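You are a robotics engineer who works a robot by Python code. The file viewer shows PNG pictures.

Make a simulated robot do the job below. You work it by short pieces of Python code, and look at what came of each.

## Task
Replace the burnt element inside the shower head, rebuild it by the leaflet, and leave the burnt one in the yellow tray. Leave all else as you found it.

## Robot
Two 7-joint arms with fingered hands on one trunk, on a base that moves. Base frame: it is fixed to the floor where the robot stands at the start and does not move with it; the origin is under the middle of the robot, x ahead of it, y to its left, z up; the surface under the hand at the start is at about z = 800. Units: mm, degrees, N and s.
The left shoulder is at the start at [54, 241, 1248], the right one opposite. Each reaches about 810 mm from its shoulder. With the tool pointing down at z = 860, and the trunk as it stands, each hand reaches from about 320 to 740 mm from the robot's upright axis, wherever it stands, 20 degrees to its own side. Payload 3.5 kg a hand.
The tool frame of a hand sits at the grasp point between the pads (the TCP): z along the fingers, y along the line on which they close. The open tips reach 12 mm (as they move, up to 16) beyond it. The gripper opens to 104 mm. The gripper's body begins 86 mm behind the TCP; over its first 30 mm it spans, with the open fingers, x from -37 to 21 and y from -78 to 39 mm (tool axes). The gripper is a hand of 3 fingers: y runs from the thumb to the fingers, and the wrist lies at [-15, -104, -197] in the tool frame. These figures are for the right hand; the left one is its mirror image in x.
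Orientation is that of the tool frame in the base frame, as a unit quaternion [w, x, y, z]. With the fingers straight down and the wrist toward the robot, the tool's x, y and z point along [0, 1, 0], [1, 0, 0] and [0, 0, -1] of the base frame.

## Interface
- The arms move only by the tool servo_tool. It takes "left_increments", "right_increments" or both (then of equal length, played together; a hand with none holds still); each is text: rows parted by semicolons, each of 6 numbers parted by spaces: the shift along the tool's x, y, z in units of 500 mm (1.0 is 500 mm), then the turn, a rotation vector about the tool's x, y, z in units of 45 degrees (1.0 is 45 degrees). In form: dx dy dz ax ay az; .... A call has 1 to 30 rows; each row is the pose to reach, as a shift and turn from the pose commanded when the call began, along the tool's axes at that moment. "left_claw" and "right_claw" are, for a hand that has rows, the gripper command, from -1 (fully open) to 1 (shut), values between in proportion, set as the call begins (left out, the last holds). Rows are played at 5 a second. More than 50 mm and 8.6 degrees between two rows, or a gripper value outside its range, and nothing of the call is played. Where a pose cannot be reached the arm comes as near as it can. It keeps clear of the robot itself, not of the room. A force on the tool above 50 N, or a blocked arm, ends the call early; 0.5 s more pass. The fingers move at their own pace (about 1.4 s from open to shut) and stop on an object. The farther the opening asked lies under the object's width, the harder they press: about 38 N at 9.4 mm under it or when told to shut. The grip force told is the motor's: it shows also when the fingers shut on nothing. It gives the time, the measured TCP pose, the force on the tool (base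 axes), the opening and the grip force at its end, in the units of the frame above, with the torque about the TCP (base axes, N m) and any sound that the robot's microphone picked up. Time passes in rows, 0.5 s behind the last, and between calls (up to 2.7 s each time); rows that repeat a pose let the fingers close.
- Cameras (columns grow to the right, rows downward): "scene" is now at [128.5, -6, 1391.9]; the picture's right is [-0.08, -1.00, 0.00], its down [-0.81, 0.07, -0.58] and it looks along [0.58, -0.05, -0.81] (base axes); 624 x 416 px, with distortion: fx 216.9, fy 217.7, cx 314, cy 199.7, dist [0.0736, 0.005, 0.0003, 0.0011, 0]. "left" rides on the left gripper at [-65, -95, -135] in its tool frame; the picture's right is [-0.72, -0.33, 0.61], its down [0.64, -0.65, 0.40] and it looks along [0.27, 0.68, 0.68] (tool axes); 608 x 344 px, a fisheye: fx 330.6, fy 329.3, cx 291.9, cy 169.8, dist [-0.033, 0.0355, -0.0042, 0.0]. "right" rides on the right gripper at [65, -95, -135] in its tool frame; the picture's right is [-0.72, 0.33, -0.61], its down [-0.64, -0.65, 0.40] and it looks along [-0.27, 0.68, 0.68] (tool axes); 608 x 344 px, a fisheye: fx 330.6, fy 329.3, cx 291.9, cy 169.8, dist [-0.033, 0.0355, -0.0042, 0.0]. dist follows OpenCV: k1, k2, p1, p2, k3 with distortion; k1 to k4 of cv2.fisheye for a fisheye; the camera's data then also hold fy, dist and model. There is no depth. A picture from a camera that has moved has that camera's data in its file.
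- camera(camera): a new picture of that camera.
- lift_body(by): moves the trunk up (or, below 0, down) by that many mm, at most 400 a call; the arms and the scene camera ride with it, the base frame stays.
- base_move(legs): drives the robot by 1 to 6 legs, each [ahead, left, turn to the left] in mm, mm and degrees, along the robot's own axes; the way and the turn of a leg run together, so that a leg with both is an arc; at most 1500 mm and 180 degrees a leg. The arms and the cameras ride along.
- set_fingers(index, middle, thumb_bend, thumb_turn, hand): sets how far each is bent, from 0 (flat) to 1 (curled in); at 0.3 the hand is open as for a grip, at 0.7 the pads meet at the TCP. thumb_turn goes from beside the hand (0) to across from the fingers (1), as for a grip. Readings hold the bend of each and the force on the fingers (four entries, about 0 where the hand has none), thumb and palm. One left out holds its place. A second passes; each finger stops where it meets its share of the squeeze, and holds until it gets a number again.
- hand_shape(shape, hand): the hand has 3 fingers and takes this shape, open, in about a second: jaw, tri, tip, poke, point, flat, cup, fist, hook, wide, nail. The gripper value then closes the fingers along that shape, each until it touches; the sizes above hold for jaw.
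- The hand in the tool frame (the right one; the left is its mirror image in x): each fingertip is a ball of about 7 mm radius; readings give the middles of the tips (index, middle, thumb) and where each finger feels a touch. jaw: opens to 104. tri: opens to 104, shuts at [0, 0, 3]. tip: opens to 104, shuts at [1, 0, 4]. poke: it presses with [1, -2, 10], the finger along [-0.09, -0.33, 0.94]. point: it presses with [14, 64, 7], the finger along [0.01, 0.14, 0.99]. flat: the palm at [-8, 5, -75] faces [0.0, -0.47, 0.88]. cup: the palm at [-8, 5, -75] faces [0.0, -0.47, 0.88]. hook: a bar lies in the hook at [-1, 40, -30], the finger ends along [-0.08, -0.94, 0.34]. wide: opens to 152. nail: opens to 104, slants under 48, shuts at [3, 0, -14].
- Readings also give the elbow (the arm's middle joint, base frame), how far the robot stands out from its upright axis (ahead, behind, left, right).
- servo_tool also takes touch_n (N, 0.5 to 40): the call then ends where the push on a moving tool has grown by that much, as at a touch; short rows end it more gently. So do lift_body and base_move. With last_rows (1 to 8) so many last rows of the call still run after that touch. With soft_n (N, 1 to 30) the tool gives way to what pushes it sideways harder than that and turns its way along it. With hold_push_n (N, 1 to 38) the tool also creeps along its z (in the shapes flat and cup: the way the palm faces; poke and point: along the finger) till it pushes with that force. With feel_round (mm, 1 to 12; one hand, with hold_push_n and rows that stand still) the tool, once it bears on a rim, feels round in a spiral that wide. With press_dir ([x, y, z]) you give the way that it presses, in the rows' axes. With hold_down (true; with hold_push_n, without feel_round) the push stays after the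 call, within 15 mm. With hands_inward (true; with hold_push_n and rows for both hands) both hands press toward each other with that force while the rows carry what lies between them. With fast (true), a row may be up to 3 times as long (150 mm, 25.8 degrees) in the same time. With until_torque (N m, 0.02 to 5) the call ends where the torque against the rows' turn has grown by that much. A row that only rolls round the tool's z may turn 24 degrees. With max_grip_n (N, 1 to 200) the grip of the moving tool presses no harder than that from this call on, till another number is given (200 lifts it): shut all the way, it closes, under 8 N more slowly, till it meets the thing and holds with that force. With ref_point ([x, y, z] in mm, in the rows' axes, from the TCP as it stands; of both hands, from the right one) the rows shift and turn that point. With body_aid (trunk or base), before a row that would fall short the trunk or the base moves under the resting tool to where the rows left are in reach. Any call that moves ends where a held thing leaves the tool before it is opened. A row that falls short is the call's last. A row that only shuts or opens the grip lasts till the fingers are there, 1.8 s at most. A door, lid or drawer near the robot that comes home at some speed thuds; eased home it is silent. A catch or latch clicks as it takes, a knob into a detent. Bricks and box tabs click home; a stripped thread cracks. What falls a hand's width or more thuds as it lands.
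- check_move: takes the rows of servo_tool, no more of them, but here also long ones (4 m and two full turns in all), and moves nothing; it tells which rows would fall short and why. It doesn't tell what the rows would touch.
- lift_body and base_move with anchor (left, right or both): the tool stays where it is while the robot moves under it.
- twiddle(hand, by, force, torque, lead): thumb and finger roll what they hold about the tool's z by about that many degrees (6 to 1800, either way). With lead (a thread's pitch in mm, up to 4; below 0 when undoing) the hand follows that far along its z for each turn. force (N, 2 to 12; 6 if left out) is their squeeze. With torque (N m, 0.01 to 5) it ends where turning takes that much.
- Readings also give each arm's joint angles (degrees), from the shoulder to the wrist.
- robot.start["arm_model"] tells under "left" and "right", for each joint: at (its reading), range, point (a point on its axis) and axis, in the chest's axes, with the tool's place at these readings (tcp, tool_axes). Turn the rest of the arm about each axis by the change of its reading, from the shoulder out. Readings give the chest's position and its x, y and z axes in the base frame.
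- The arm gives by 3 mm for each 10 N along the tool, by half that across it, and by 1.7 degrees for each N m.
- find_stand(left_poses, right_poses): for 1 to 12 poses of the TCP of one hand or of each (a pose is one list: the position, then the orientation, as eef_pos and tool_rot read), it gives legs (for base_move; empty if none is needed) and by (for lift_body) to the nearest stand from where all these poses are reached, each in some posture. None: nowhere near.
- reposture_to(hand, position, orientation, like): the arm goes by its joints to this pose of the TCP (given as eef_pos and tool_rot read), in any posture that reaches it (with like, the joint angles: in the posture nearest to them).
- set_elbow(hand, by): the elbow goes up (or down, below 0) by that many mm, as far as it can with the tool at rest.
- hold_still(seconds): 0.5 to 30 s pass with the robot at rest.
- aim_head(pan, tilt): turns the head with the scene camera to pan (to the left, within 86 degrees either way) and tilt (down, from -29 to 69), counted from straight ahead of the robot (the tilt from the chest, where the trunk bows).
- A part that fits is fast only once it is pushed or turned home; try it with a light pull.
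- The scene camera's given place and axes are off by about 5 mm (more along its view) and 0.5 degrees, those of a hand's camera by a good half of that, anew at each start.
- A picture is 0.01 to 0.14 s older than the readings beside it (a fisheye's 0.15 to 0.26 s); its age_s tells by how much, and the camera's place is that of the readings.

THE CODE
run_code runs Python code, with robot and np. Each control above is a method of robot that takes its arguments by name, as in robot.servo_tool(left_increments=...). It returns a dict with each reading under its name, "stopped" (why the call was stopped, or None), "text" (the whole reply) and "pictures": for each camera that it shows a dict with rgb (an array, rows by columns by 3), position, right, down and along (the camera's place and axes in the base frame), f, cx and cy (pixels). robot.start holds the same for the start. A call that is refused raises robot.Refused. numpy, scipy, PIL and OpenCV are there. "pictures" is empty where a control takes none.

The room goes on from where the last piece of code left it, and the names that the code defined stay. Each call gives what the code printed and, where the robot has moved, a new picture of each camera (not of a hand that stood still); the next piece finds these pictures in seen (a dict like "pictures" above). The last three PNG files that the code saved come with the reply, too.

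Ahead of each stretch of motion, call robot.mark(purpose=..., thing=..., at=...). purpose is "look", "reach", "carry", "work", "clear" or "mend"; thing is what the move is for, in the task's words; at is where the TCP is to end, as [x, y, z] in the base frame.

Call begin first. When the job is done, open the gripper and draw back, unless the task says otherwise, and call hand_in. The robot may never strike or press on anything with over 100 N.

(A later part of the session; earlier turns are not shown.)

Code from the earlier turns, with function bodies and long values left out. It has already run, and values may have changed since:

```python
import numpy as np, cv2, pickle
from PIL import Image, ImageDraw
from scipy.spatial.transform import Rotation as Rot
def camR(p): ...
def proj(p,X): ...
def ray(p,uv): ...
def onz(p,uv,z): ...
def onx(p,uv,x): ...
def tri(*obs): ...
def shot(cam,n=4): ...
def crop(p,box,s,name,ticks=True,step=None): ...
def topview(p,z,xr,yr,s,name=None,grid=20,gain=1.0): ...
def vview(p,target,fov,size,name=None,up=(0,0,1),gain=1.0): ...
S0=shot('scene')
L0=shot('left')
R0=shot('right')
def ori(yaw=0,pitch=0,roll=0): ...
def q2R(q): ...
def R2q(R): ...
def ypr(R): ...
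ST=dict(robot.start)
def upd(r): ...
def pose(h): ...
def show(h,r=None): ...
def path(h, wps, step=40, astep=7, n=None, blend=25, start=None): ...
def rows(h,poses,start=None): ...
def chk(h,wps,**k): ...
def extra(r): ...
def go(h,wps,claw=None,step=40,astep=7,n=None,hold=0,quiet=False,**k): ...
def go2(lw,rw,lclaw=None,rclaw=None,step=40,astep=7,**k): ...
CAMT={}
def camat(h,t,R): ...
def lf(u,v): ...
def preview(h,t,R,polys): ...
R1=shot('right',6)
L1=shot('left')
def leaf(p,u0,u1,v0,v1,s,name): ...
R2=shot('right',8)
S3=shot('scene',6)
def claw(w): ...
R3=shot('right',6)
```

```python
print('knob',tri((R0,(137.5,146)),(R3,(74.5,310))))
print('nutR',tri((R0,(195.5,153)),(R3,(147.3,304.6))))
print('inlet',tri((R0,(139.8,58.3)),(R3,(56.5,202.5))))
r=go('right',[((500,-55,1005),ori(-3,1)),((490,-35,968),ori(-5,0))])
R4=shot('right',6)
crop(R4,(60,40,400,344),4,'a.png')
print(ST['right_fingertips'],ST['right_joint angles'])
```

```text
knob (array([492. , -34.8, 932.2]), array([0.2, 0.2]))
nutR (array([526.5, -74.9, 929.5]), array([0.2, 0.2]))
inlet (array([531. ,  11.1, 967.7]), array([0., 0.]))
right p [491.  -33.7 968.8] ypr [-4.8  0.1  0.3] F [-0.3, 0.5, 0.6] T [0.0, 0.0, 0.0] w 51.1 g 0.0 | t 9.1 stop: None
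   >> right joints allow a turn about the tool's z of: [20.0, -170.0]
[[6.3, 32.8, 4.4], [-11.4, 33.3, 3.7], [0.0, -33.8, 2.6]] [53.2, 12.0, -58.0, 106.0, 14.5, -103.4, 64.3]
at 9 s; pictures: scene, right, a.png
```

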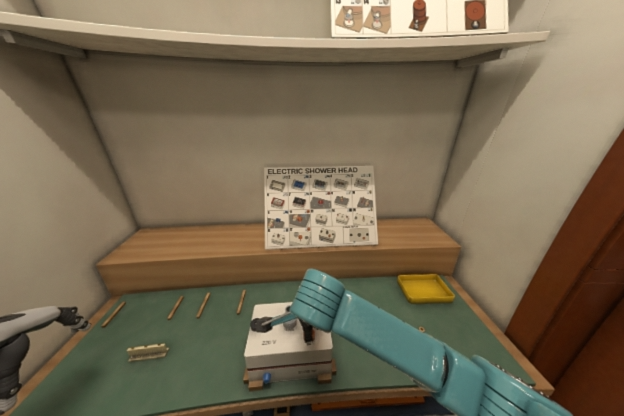

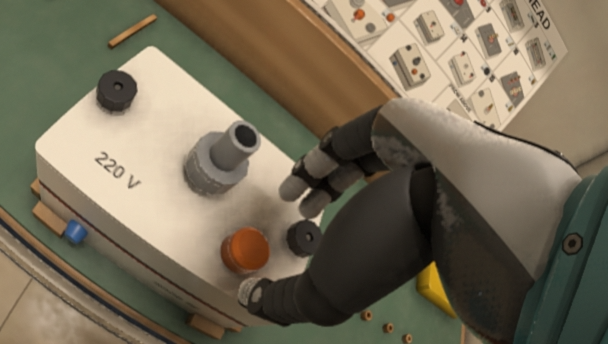

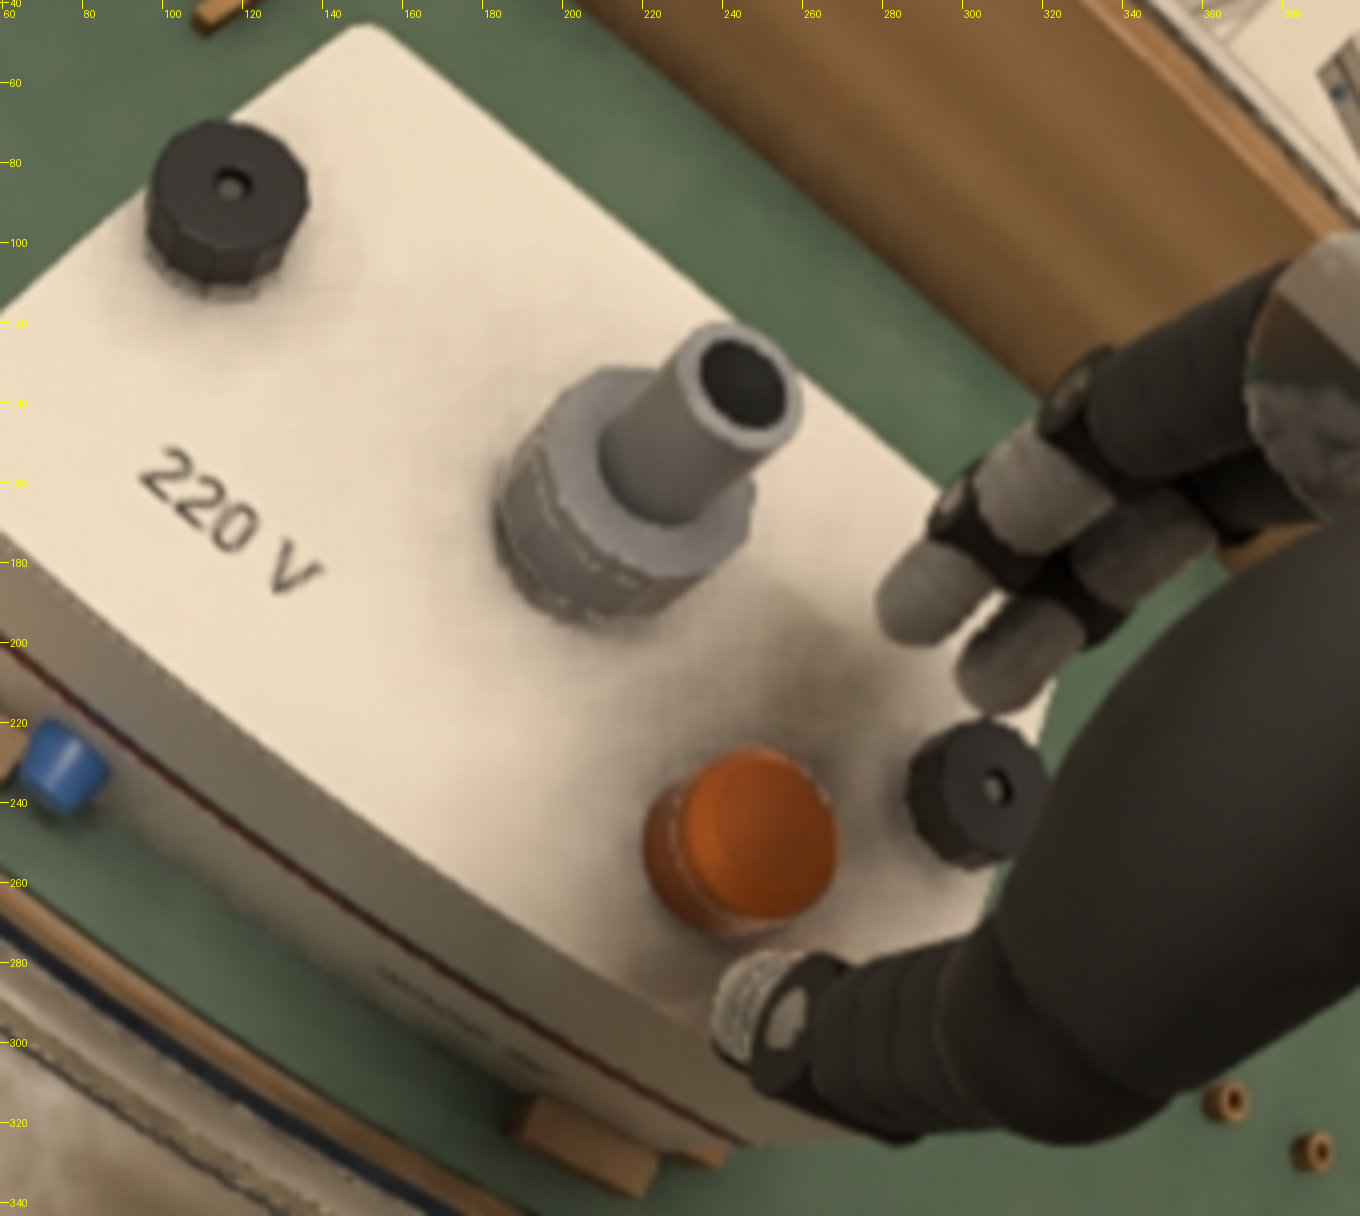

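```python
from scipy.optimize import least_squares
print(proj(CAMT['right'],np.array(ST['right_fingertips'])))
print(proj(CAMT['right'],np.array(robot.start['right_fingertips'])))
print(proj(CAMT['left'],np.array(robot.start['left_fingertips'])))
W=Image.new('RGB',(1500,1000))
for i,(p,h,tips,box) in enumerate([(R4,'right',ST['right_fingertips'],(230,170,330,310)),(R0,'right',robot.start['right_fingertips'],(270,120,370,260)),(L0,'left',robot.start['left_fingertips'],(220,120,320,260))]):
    s=5; im=Image.fromarray(p['rgb']).crop(box).resize((100*s,140*s),Image.BICUBIC); dr=ImageDraw.Draw(im)
    c=CAMT[h]
    for t in tips:
        uv=proj(c,np.array(t)); rr=7/np.linalg.norm(np.array(t)-c['position'])*330*s
        x,y=(uv[0]-box[0]+.5)*s,(uv[1]-box[1]+.5)*s; dr.ellipse([x-rr,y-rr,x+rr,y+rr],outline='cyan')
    W.paste(im,(500*i,0))
W.save('a.png')
print('knob',tri((R0,(137.5,146)),(R3,(74.5,310)),(R4,(250.5,247.5))))
print('nutR',tri((R0,(195.5,153)),(R3,(147.3,304.6)),(R4,(308.7,236.3))))
print('nutL',tri((R0,(70.2,30.3)),(R4,(117.3,85.2))),tri((L0,(342,79.3)),(R4,(117.3,85.2))))
print('inlet',tri((R0,(139.8,58.3)),(R3,(56.5,202.5)),(R4,(244.6,134.8))))
```

```text
[[290.5 185.9]
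 [312.1 202.9]
 [256.8 285.5]]
[[304.5 158.3]
 [322.5 175.3]
 [237.2 329.1]]
[[282.  161.1]
 [263.5 177. ]
 [350.4 330.9]]
knob (array([492. , -34.8, 932.7]), array([0.4, 0.2, 0.3]))
nutR (array([526.1, -74.8, 930.8]), array([0.5, 0.2, 0.3]))
nutL (array([532. ,  94.1, 931.6]), array([0.4, 0.4])) (array([530.4,  93.4, 934.8]), array([0.3, 0.3]))
inlet (array([530.2,  10.5, 969.4]), array([0.6, 0.2, 0.5]))
at 9 s; pictures: a.png
```

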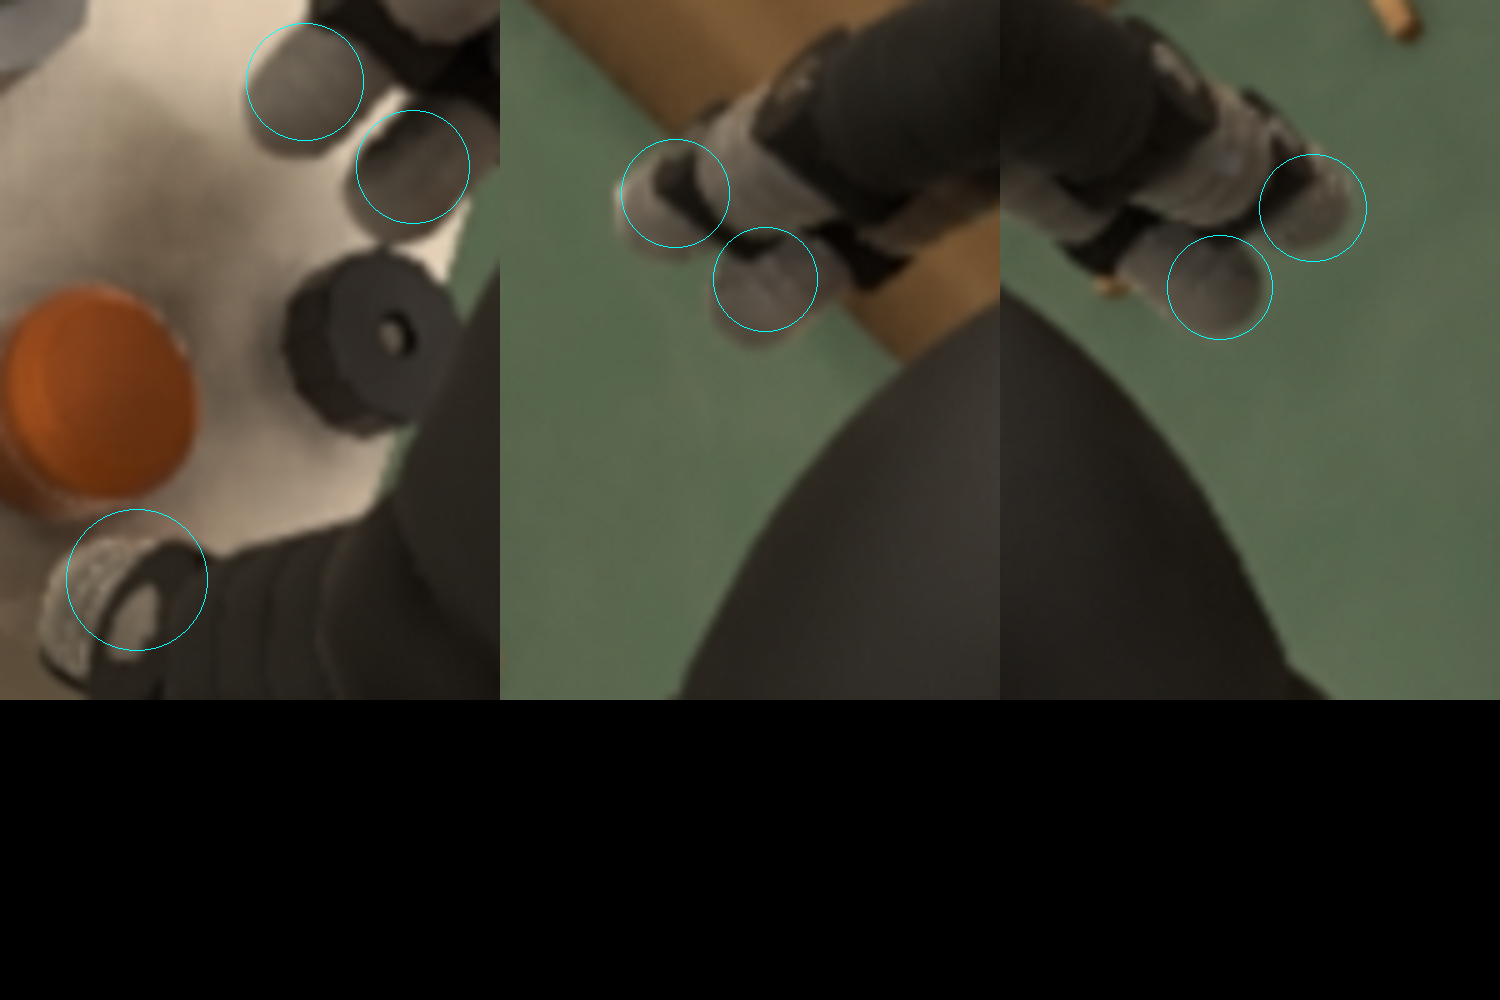

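```python
CAL={'right':np.zeros(6),'left':np.zeros(6),'scene':np.zeros(6)}
def fix(p,h,c=None):
    # c: shift along the camera's right, down, along (mm), turn about them (deg)
    c=CAL[h] if c is None else c
    raw=p.get('raw',p); M=camR(raw); M2=Rot.from_rotvec(np.radians(c[3:])).as_matrix().T@M
    return dict(raw,position=raw['position']+M.T@c[:3],right=M2[0],down=M2[1],along=M2[2],raw=raw)
CAL['right']=np.array([1.2,-2.1,0,0,0,0]); CAL['left']=np.array([1.4,0.6,0,0,0,0])
def look(h,n=5): return fix(shot(h,n),h)
def tips(h):
    p,R=pose(h); return np.array([p+R@np.array(t) for t in ST[h+'_fingertips']])
def still(h,n=3,claw=None,**k):
    a={h+'_increments':'; '.join(['0 0 0 0 0 0']*n)}
    if claw is not None: a[h+'_claw']=claw
    r=upd(robot.servo_tool(**a,**k)); show(h); extra(r); return r
def hand(h): print('   tips',ST[h+'_fingertips'],'ff',ST[h+'_finger forces'])
R0,R1,R2,R3,R4=[fix(p,'right') for p in (R0,R1,R2,R3,R4)]; L0,L1=fix(L0,'left'),fix(L1,'left')
K=tri((R0,(137.5,146)),(R3,(74.5,310)),(R4,(250.5,247.5)))[0]; print(K)
r=go('right',[((493.3,-32.5,928.5),ori(-5,0))],step=15,touch_n=6)
if not r['stopped']:
    r=still('right',4,claw=1,max_grip_n=15); hand('right'); print(tips('right'))
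    R5=look('right'); crop(R5,(180,130,380,330),5,'a.png')
```

```text
[493.6 -34.4 934.6]
right p [493.2 -32.5 926.7] ypr [-4.9  0.1  0.1] F [0.8, 0.9, 2.2] T [-0.04, -0.06, 0.0] w 51.2 g 0.0 | t 11.2 stop: None
   >> right joints allow a turn about the tool's z of: [30.0, -160.0]
right p [493.2 -33.1 927.3] ypr [-5.1  0.1  0.2] F [3.0, 0.6, 1.2] T [0.04, -0.08, -0.01] w 21.8 g 12.3 | t 13.4 stop: None
   >> right joints allow a turn about the tool's z of: [30.0, -160.0]
   tips [[5.6, 17.6, 3.7], [-11.1, 19.0, 3.6], [0.1, -15.9, 1.7]] ff [9.8, 3.1, 0.0, 0.0, 7.2, 0.0]
[[511.2 -29.1 923.6]
 [511.1 -45.8 923.7]
 [477.4 -31.6 925.6]]
at 13 s; pictures: scene, right, a.png
```

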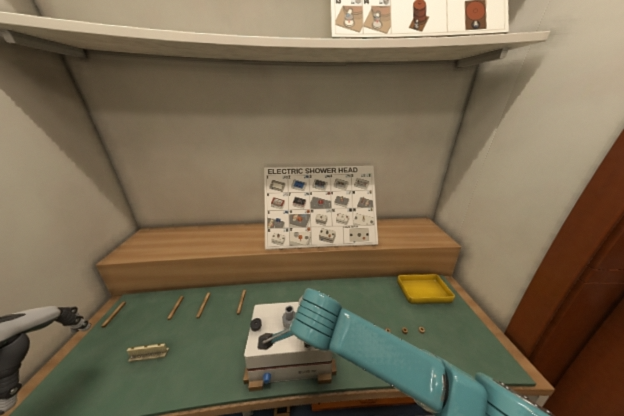

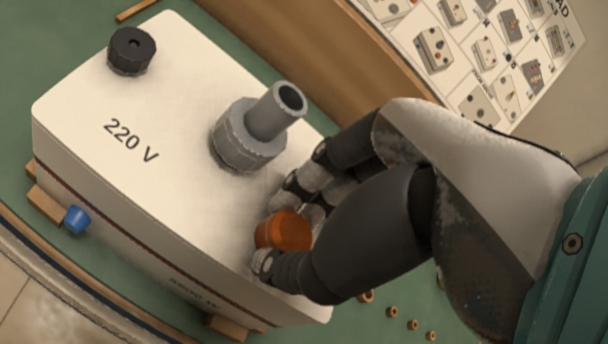

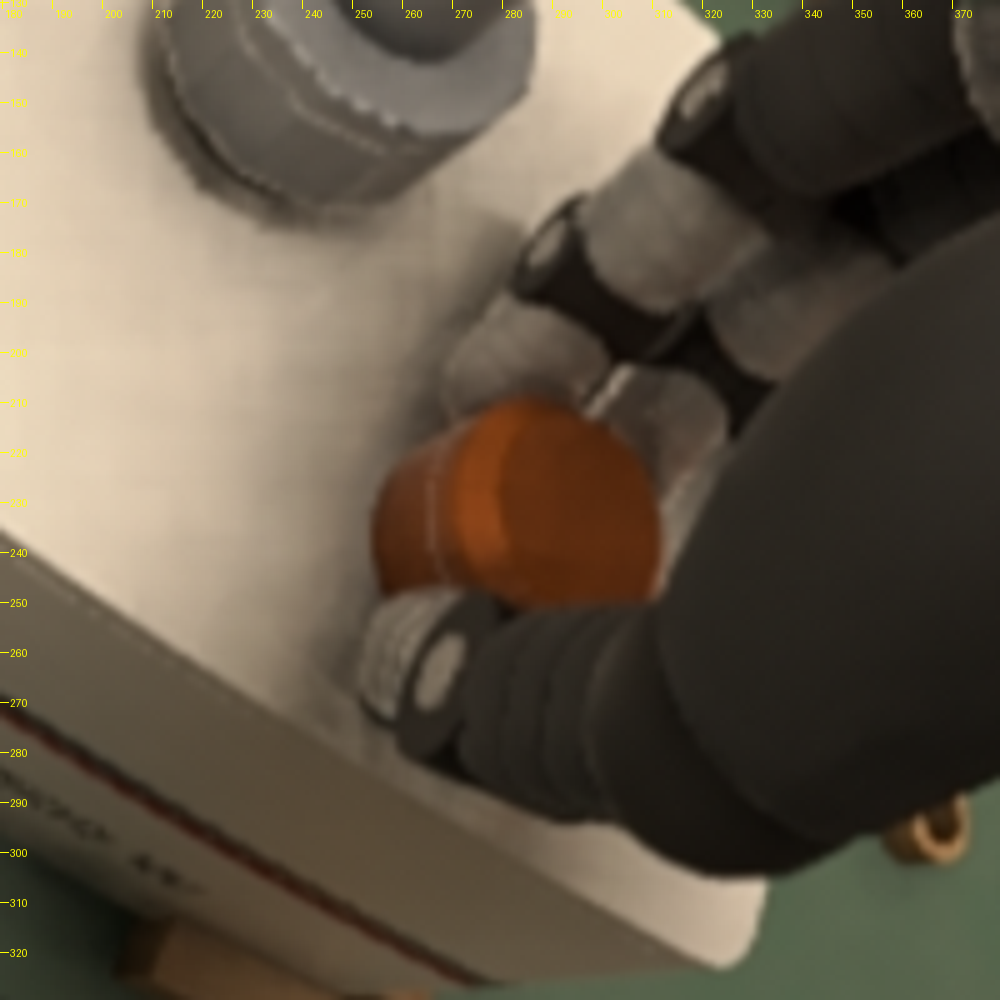

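```python
LOG={}
LOG['knob_grip']=pose('right'); LOG['knob_tips']=ST['right_fingertips']
def rel(h,d,**k):
    p,R=pose(h); return go(h,[(p+np.array(d,float),R)],**k)
robot.mark(purpose='work',thing='orange selector knob',at=[493.2,-33.1,952])
r=rel('right',(0,0,25),step=4,touch_n=14); hand('right')
R6=look('right'); crop(R6,(180,130,380,330),5,'a.png')
```

```text
right p [493.1 -34.6 953. ] ypr [-5.1 -0.1  0.1] F [0.7, -0.1, -0.1] T [-0.01, 0.02, 0.02] w 20.6 g 10.5 | t 15.4 stop: None
   >> right joints allow a turn about the tool's z of: [20.0, -160.0] / heard: pop
   tips [[6.2, 17.0, 4.0], [-11.1, 19.0, 3.6], [0.1, -15.9, 1.7]] ff [5.8, 4.1, 0.0, 0.0, 9.2, 0.0]
at 15 s; pictures: scene, right, a.png
```

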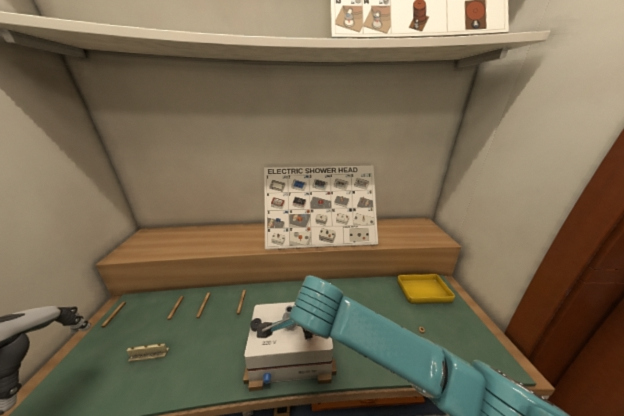

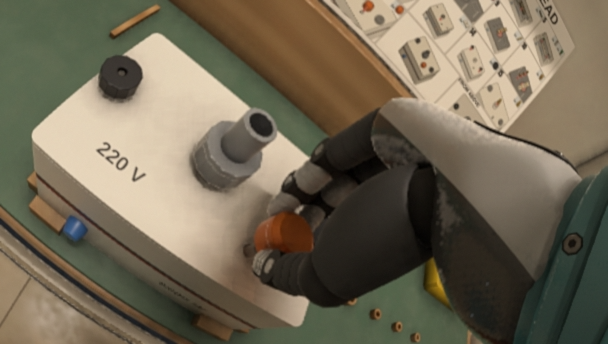

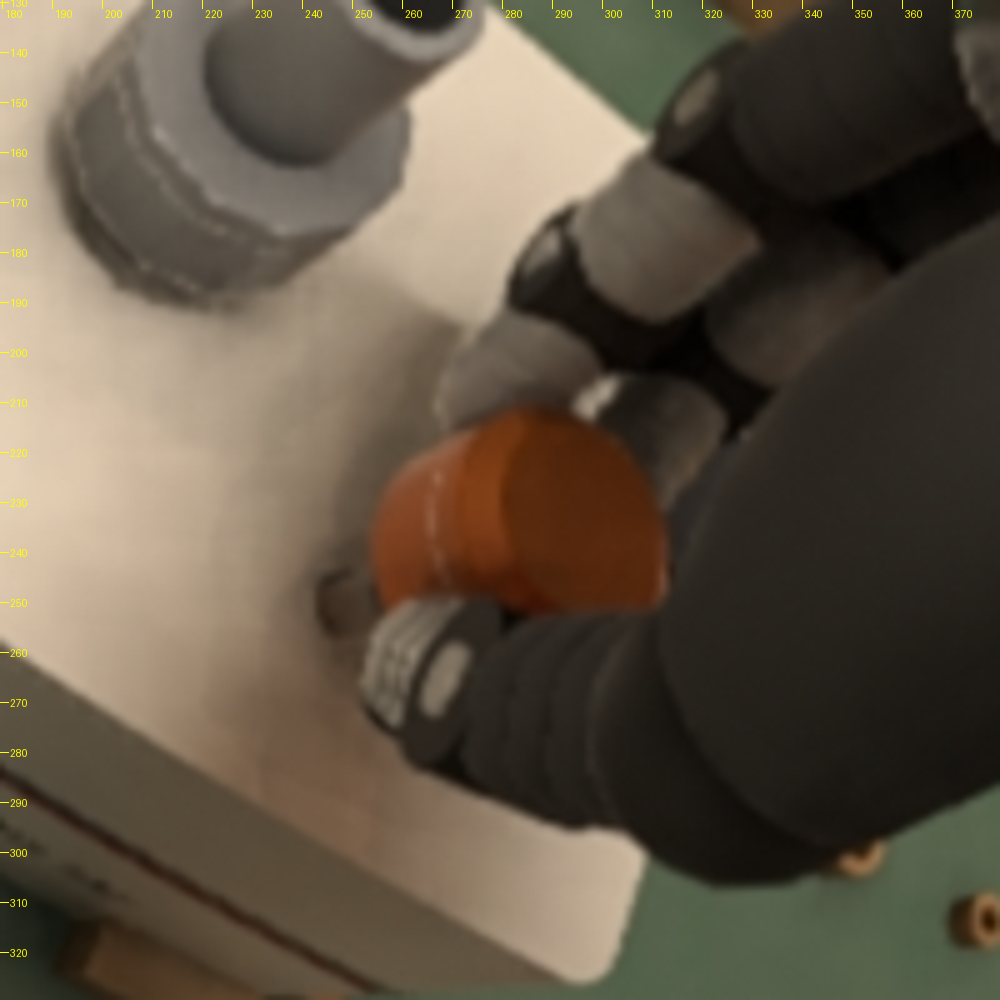

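```python
robot.mark(purpose='carry',thing='orange selector knob',at=[495,-240,816])
r=go('right',[((492,-70,965),ori(-4,0)),((493,-170,955),ori(-2,0)),((495,-235,890),ori(0,0)),((495,-240,832),ori(0,0))])
R7=look('right')
r=rel('right',(0,0,-25),step=3,touch_n=2.5); hand('right')
```

```text
right p [ 497.1 -238.   830.3] ypr [ 0.1 -0.1 -0.1] F [-0.2, 0.3, 0.1] T [0.0, 0.0, 0.03] w 21.0 g 10.6 | t 17.6 stop: None
   >> right joints allow a turn about the tool's z of: [160.0, -150.0]
right p [ 495.1 -238.8  823.8] ypr [-0.  -0.1 -0.2] F [0.4, 0.3, 0.7] T [0.0, 0.01, -0.01] w 21.1 g 12.9 | t 19.2 stop: stopped in row 5 (right hand): the force on the tool changed by as much as was asked; the commanded pose now lies on the row's line, as far along as the tool got
   >> right joints allow a turn about the tool's z of: [160.0, -140.0] / stopped in row 5 (right hand): the force on the tool changed by as much as was asked; the commanded pose now lies on the row's line, as far along as the tool got
   tips [[6.6, 17.1, 3.7], [-11.3, 19.6, 3.8], [-1.0, -16.7, 1.6]] ff [7.5, 4.0, 0.0, 0.1, 10.8, 0.0]
at 19 s; pictures: scene, right
```

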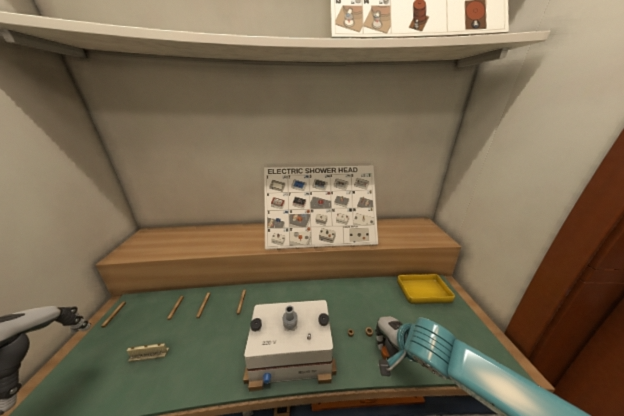

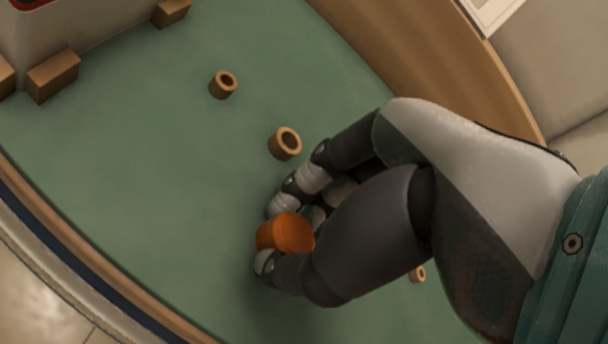

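```python
R8=look('right')
W=Image.new('RGB',(1600,1000))
crop(R8,(0,0,200,120),4,'t.png'); W.paste(Image.open('t.png'),(0,0))
crop(R0,(70,190,290,290),3.6,'t.png'); W.paste(Image.open('t.png'),(800,0))
crop(R8,(190,50,390,180),4,'t.png'); W.paste(Image.open('t.png'),(0,480))
crop(R8,(220,190,360,310),4,'t.png'); W.paste(Image.open('t.png'),(800,480))
W.save('a.png')
print(tri((R8,(227,80)),(R0,(229,223)),(R3,(199.5,336.5))))
print(tri((R8,(289,141)),(R0,(262.5,250.5))))
```

```text
(array([ 558.2, -161. ,  825. ]), array([1.3, 0.6, 0.7]))
(array([ 555.8, -216.3,  825.1]), array([0.4, 0.4]))
at 19 s; pictures: t.png, a.png
```

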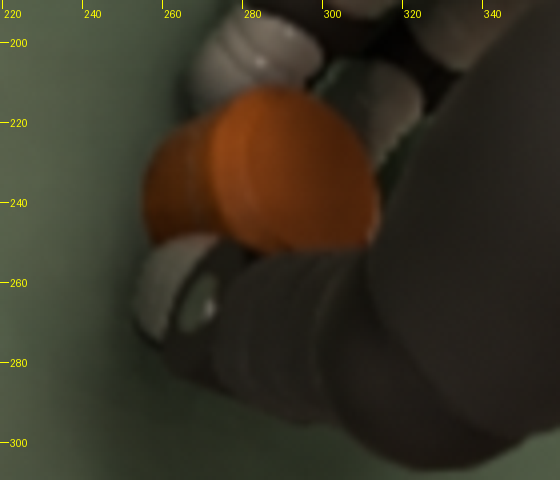

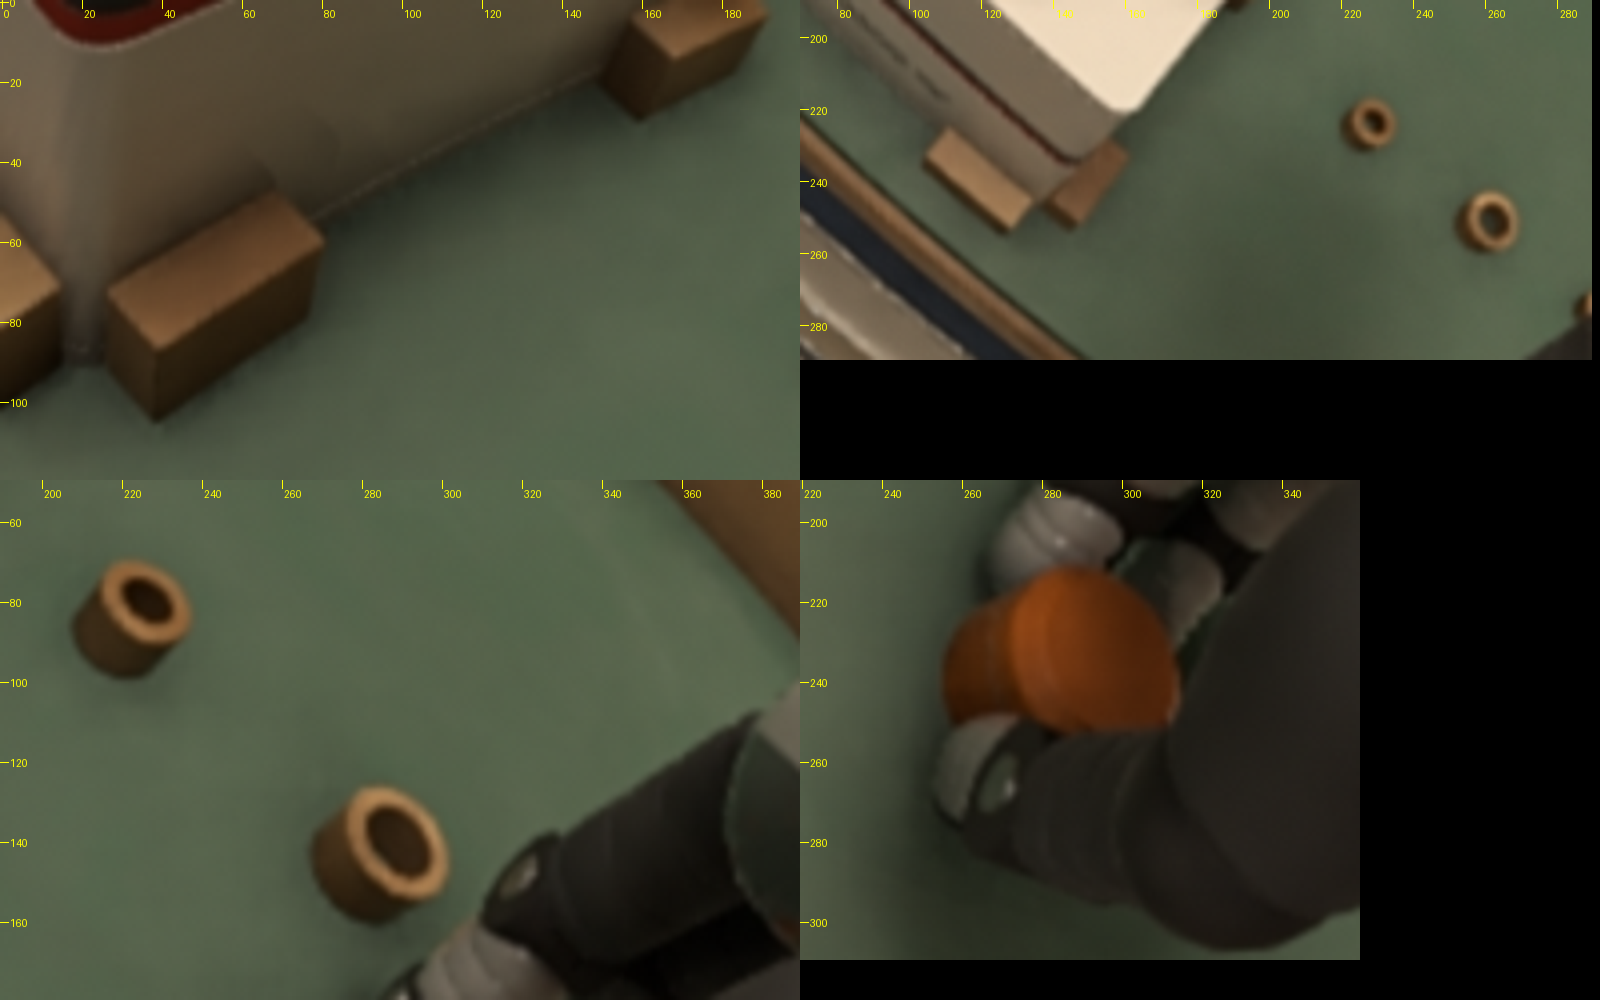

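```python
LOG['knob_put']=pose('right'); MAT=812
robot.mark(purpose='clear',thing='orange selector knob',at=[495,-239,860])
r=still('right',1,claw=claw(44))
robot.mark(purpose='reach',thing='right thumb nut',at=[528,-74,928])
p,R=pose('right')
r=go('right',[(p+[0,0,45],R),((505,-190,950),ori(8,0)),((527,-76,972),ori(15,0))])
r=upd(robot.hand_shape(shape='tip',hand='right')); show('right'); hand('right')
R9=look('right'); crop(R9,(130,130,380,344),5,'a.png')
```

```text
right p [ 495.7 -238.   823.9] ypr [-0.  -0.1 -0.2] F [-0.6, -0.4, 1.1] T [0.0, -0.04, 0.03] w 44.2 g 0.0 | t 20.9 stop: None
   >> right joints allow a turn about the tool's z of: [160.0, -140.0]
right p [526.5 -78.7 972.7] ypr [15.  -0.   0.3] F [-0.9, -0.7, 0.7] T [0.01, 0.02, 0.0] w 44.0 g 0.0 | t 22.9 stop: None
   >> right joints allow a turn about the tool's z of: [50.0, -130.0]
right p [526.4 -79.2 972.6] ypr [15.   0.   0.3] F [0.5, 0.7, -0.1] T [0.01, -0.02, 0.01] w 95.2 g 0.1 | t 23.8 stop: None
   tips [[0.2, 55.0, 4.5], [-9.1, -3.8, -43.7], [0.1, -58.4, 1.6]] ff [0.1, 0.0, 0.0, 0.1, 0.1, 0.0]
at 25 s; pictures: scene, right, a.png
```

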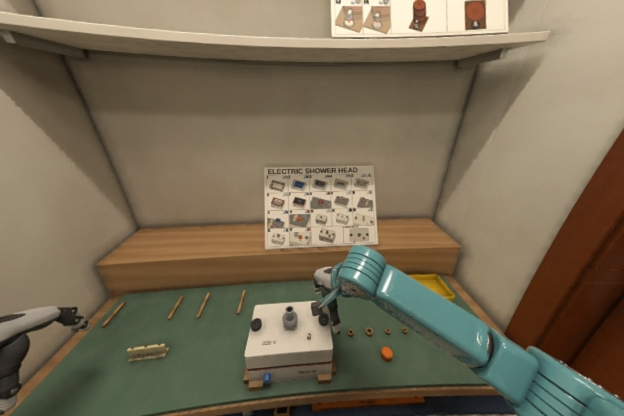

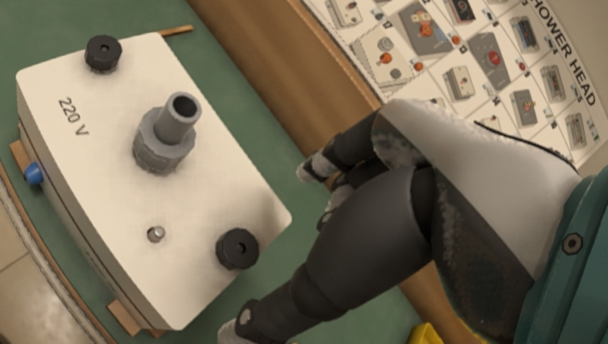

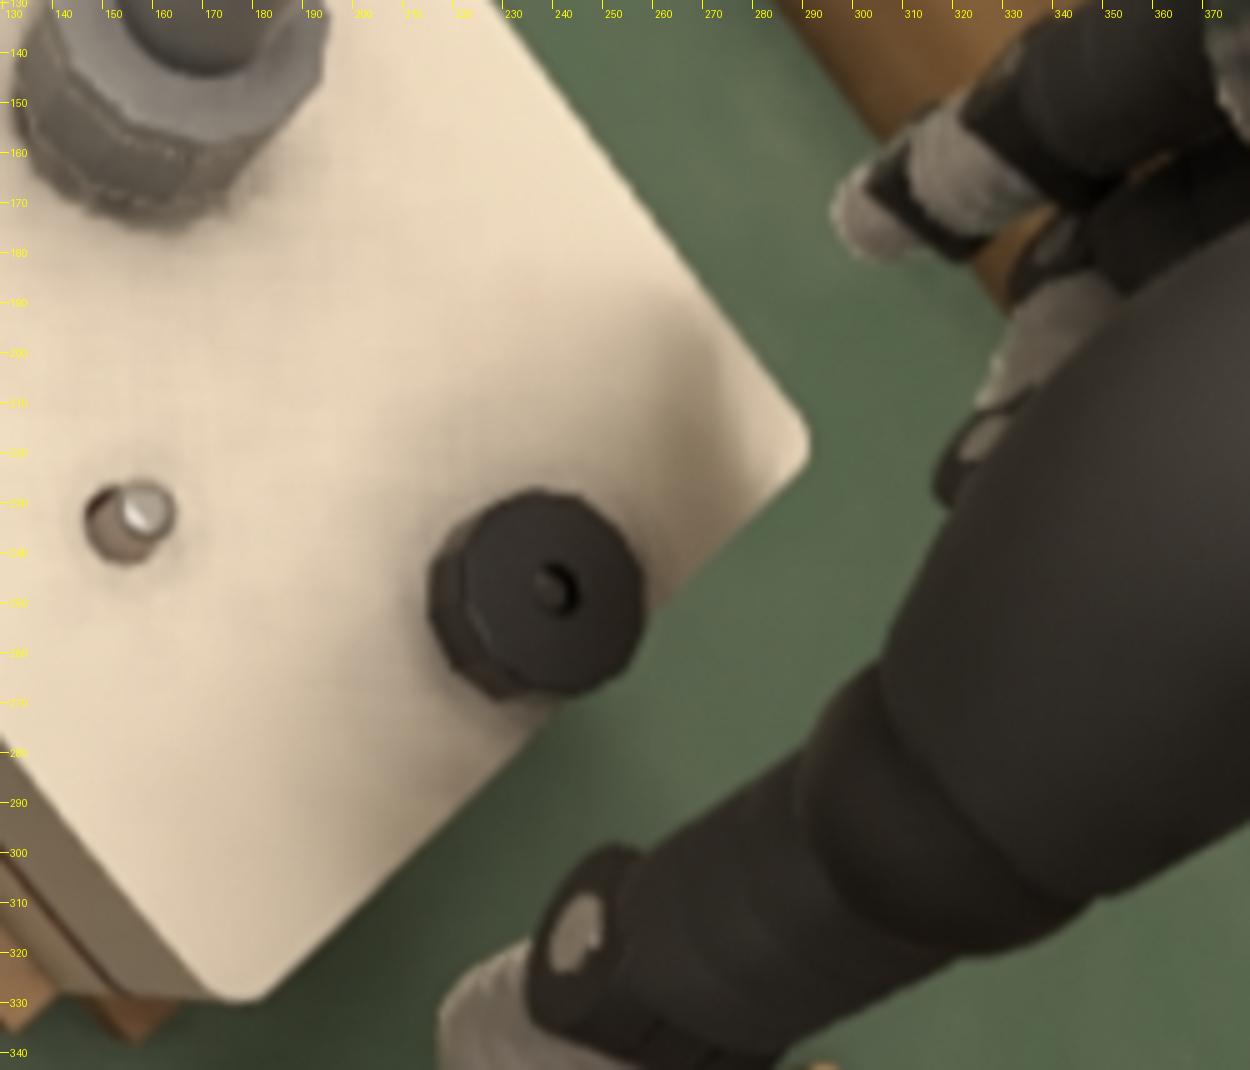

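```python
def mosaic(items,s=10,half=16,name='a.png',cols=5):
    n=len(items); w=2*half*s; W=Image.new('RGB',(w*min(n,cols),w*((n+cols-1)//cols)))
    for i,(lab,p,uv) in enumerate(items):
        u0,v0=int(round(uv[0]))-half,int(round(uv[1]))-half
        a=np.array(Image.fromarray(p['rgb']).crop((u0,v0,u0+2*half,v0+2*half)).resize((w,w),Image.BICUBIC)).astype(float)
        lo,hi=np.percentile(a,0.5),np.percentile(a,99.5); a=np.clip((a-lo)/(hi-lo+1),0,1)**0.6*255
        im=Image.fromarray(a.astype(np.uint8)); dr=ImageDraw.Draw(im)
        x,y=(uv[0]-u0+.5)*s,(uv[1]-v0+.5)*s
        for d in (-1,1): dr.line([x+d*4,y,x+d*40,y],fill='cyan'); dr.line([x,y+d*4,x,y+d*40],fill='cyan')
        dr.text((3,3),'%s %.1f %.1f'%(lab,uv[0],uv[1]),fill='yellow')
        W.paste(im,(w*(i%cols),w*(i//cols)))
    W.save(name)
PIC=dict(R0=R0,R3=R3,R4=R4,R5=R5,R6=R6,R7=R7,R8=R8,R9=R9,L0=L0,L1=L1)
NL=tri((R0,(70.2,30.3)),(R4,(117.3,85.2)),(R9,(104,50)))[0]; NR=tri((R0,(195.5,153)),(R3,(147.3,304.6)),(R4,(308.7,236.3)),(R9,(240.8,247.3)))[0]
IN=tri((R0,(139.8,58.3)),(R3,(56.5,202.5)),(R4,(244.6,134.8)),(R9,(184.5,106.5)))[0]
print(NL,NR,IN)
items=[('NL '+k,PIC[k],proj(PIC[k],NL)) for k in ('R0','R4','R5','R6','R9','L0')]+[('NR '+k,PIC[k],proj(PIC[k],NR)) for k in ('R0','R3','R4','R9')]+[('IN '+k,PIC[k],proj(PIC[k],IN)) for k in ('R0','R3','R4','R5','R9')]
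mosaic(items)
```

```text
[537.   96.  928.4] [527.8 -74.9 932.3] [532.4  10.5 970.3]
at 25 s; pictures: a.png
```

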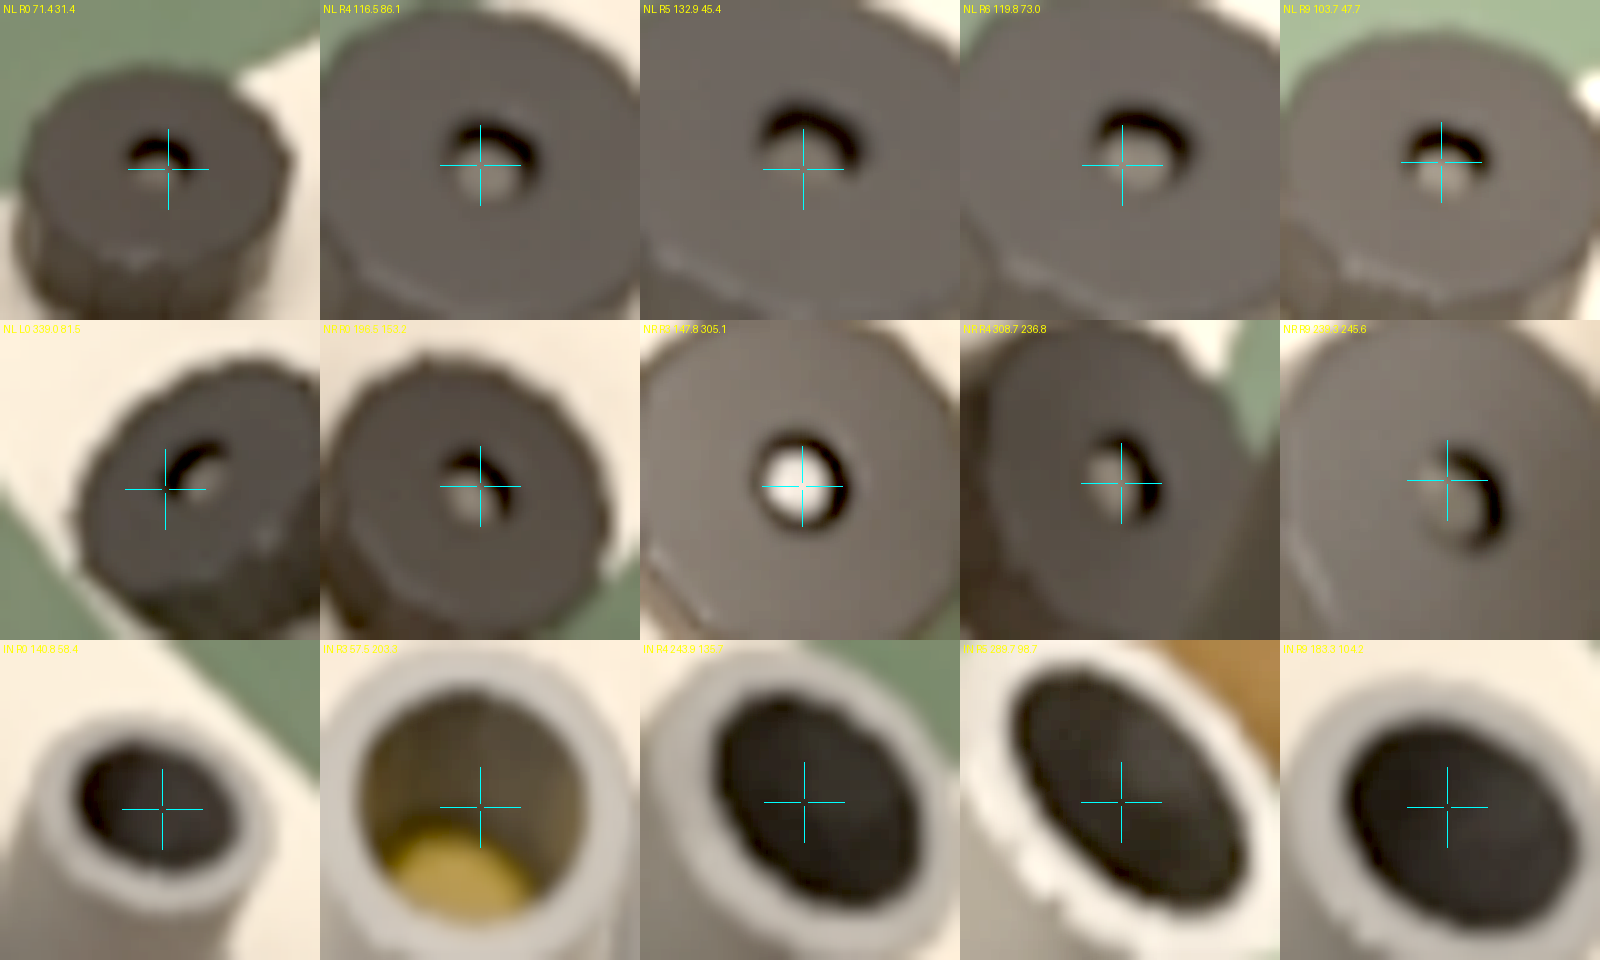

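```python
CMD={h:pose(h) for h in ('left','right')}
def _after(h,start,last,r):
    p0,R0_=CMD[h]; pm,Rm=pose(h)
    F=np.array(ST[h+'_contact_force']); f=Rm.T@F
    if np.linalg.norm(F)<2.5: f=f*0
    pm=pm-Rm@(f*[.15,.15,.3])
    if r['stopped'] or last is None: CMD[h]=(pm,Rm); return
    p=p0+R0_@(start[1].T@(last[0]-start[0])); R=R0_@start[1].T@last[1]
    if np.linalg.norm(p-pm)>5: CMD[h]=(pm,Rm); return
    CMD[h]=(p+0.3*(pm-p),R@Rot.from_rotvec(0.3*Rot.from_matrix(R.T@Rm).as_rotvec()).as_matrix())
def sync(h): _after(h,None,None,{'stopped':None})
def extra(r):
    known=('clock','left_','right_','trunk travel','robot x','stands out','chest','head pan','at ','left joints allow','right joints allow')
    t=[l for l in r['text'].split('\n') if l.strip() and not l.startswith(known)]
    if t: print('   >>',' / '.join(t))
def show(h):
    p,R=pose(h)
    print(h,'p',p,'ypr',ypr(R),'F',ST[h+'_contact_force'],'T',list(ST[h+'_ft_torque']),'w',ST[h+'_gripper_width'],'g',ST[h+'_grip_force'],'| t',ST['clock'])
def _start(h,wps):
    w=wps[-1]; e=np.array(w[0] if isinstance(w,tuple) and len(w)==2 else w,float)
    return pose(h) if np.linalg.norm(e-pose(h)[0])<60 else CMD[h]
def go(h,wps,claw=None,step=40,astep=7,n=None,hold=0,pre=0,start=None,**k):
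    st=start or _start(h,wps); ps=[st]*pre+path(h,wps,step,astep,n,start=st); ps+=[ps[-1]]*hold
    while ps:
        a={h+'_increments':rows(h,ps[:30],st)}
        if claw is not None: a[h+'_claw']=claw
        r=upd(robot.servo_tool(**a,**k)); _after(h,st,ps[:30][-1],r); st=ps[:30][-1]; ps=ps[30:]
        show(h); extra(r)
        if r['stopped']: break
    return r
def go2(lw,rw,lclaw=None,rclaw=None,step=40,astep=7,**k):
    sl,sr=_start('left',lw),_start('right',rw)
    n=max(len(path('left',lw,step,astep,start=sl)),len(path('right',rw,step,astep,start=sr)))
    pl,pr=path('left',lw,step,astep,n,start=sl),path('right',rw,step,astep,n,start=sr)
    a={'left_increments':rows('left',pl,sl),'right_increments':rows('right',pr,sr)}
    if lclaw is not None: a['left_claw']=lclaw
    if rclaw is not None: a['right_claw']=rclaw
    r=upd(robot.servo_tool(**a,**k)); _after('left',sl,pl[-1],r); _after('right',sr,pr[-1],r); show('left'); show('right'); extra(r); return r
r=go('right',[((527.8,-75.2,945),ori(15,0)),((527.8,-75.2,930),ori(15,0))],claw=claw(42),step=12)
hand('right')
R10=look('right'); crop(R10,(200,160,360,320),5,'a.png')
print('nut predicted at',proj(R10,NR))
```

```text
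right p [528.5 -72.7 931.5] ypr [15.1 -0.1 -0.1] F [-0.3, 1.0, 0.6] T [0.02, 0.01, -0.03] w 39.7 g 0.0 | t 28.7
   tips [[0.6, 24.2, 3.2], [-8.4, -4.8, -48.2], [-0.5, -26.8, 3.0]] ff [0.0, 0.1, 0.0, 0.1, 0.0, 0.0]
nut predicted at [284.8 238.2]
at 29 s; pictures: scene, right, a.png
```

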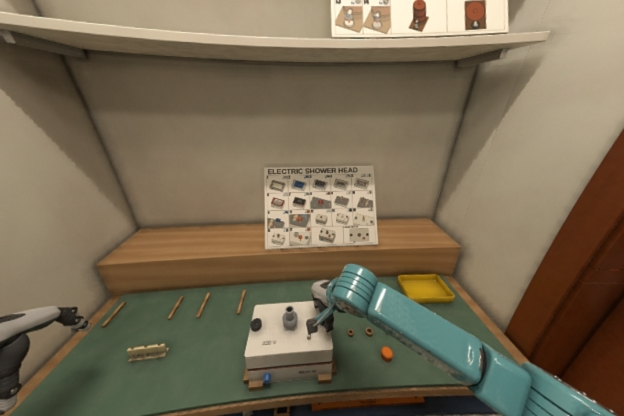

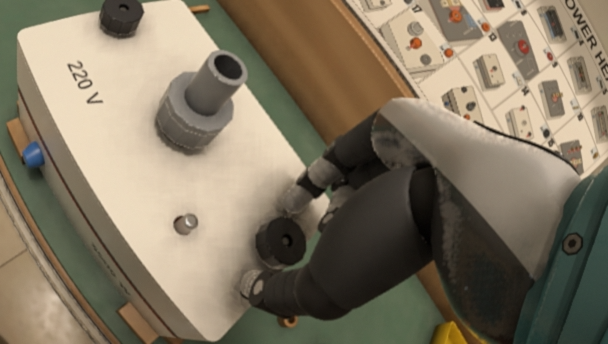

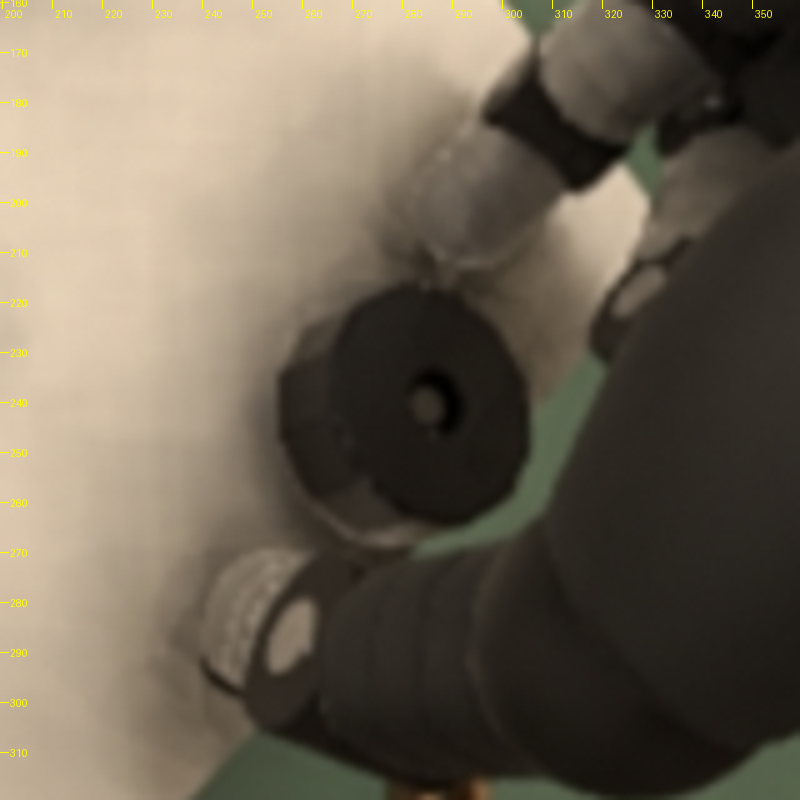

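```python
X=onz(R10,(286.3,240),932.3); print(X)
NR=np.array([(X[0]+527.8)/2,(X[1]-75)/2,932.3]); print(NR)
r=go('right',[((NR[0]+0.5,NR[1],929.5),ori(15,0))])
robot.mark(purpose='work',thing='right thumb nut',at=[float(NR[0]),float(NR[1]),931])
LOG['nutR_start']=pose('right')
r=upd(robot.twiddle(hand='right',by=-360,force=8,lead=-1.5)); show('right'); extra(r); hand('right'); sync('right')
R11=look('right'); crop(R11,(200,160,360,320),5,'a.png')
```

```text
[527.9 -76.2 932.3]
[527.8 -75.6 932.3]
right p [527.  -75.8 930. ] ypr [15.1 -0.1 -0.1] F [1.0, 0.3, 0.2] T [0.01, -0.01, -0.03] w 42.2 g 0.0 | t 29.3
right p [531.2 -75.1 930.1] ypr [74.4  0.2 -0.1] F [-0.6, 0.0, 0.6] T [0.01, 0.04, 0.0] w 32.5 g 0.1 | t 72.5
   >> fingers rolled: -360.0 / strokes: 5
   tips [[0.4, 24.0, 4.2], [-8.8, -4.1, -46.3], [0.0, -25.4, 2.8]] ff [0.0, 0.1, 0.0, 0.0, 0.0, 0.0]
at 72 s; pictures: scene, right, a.png
```

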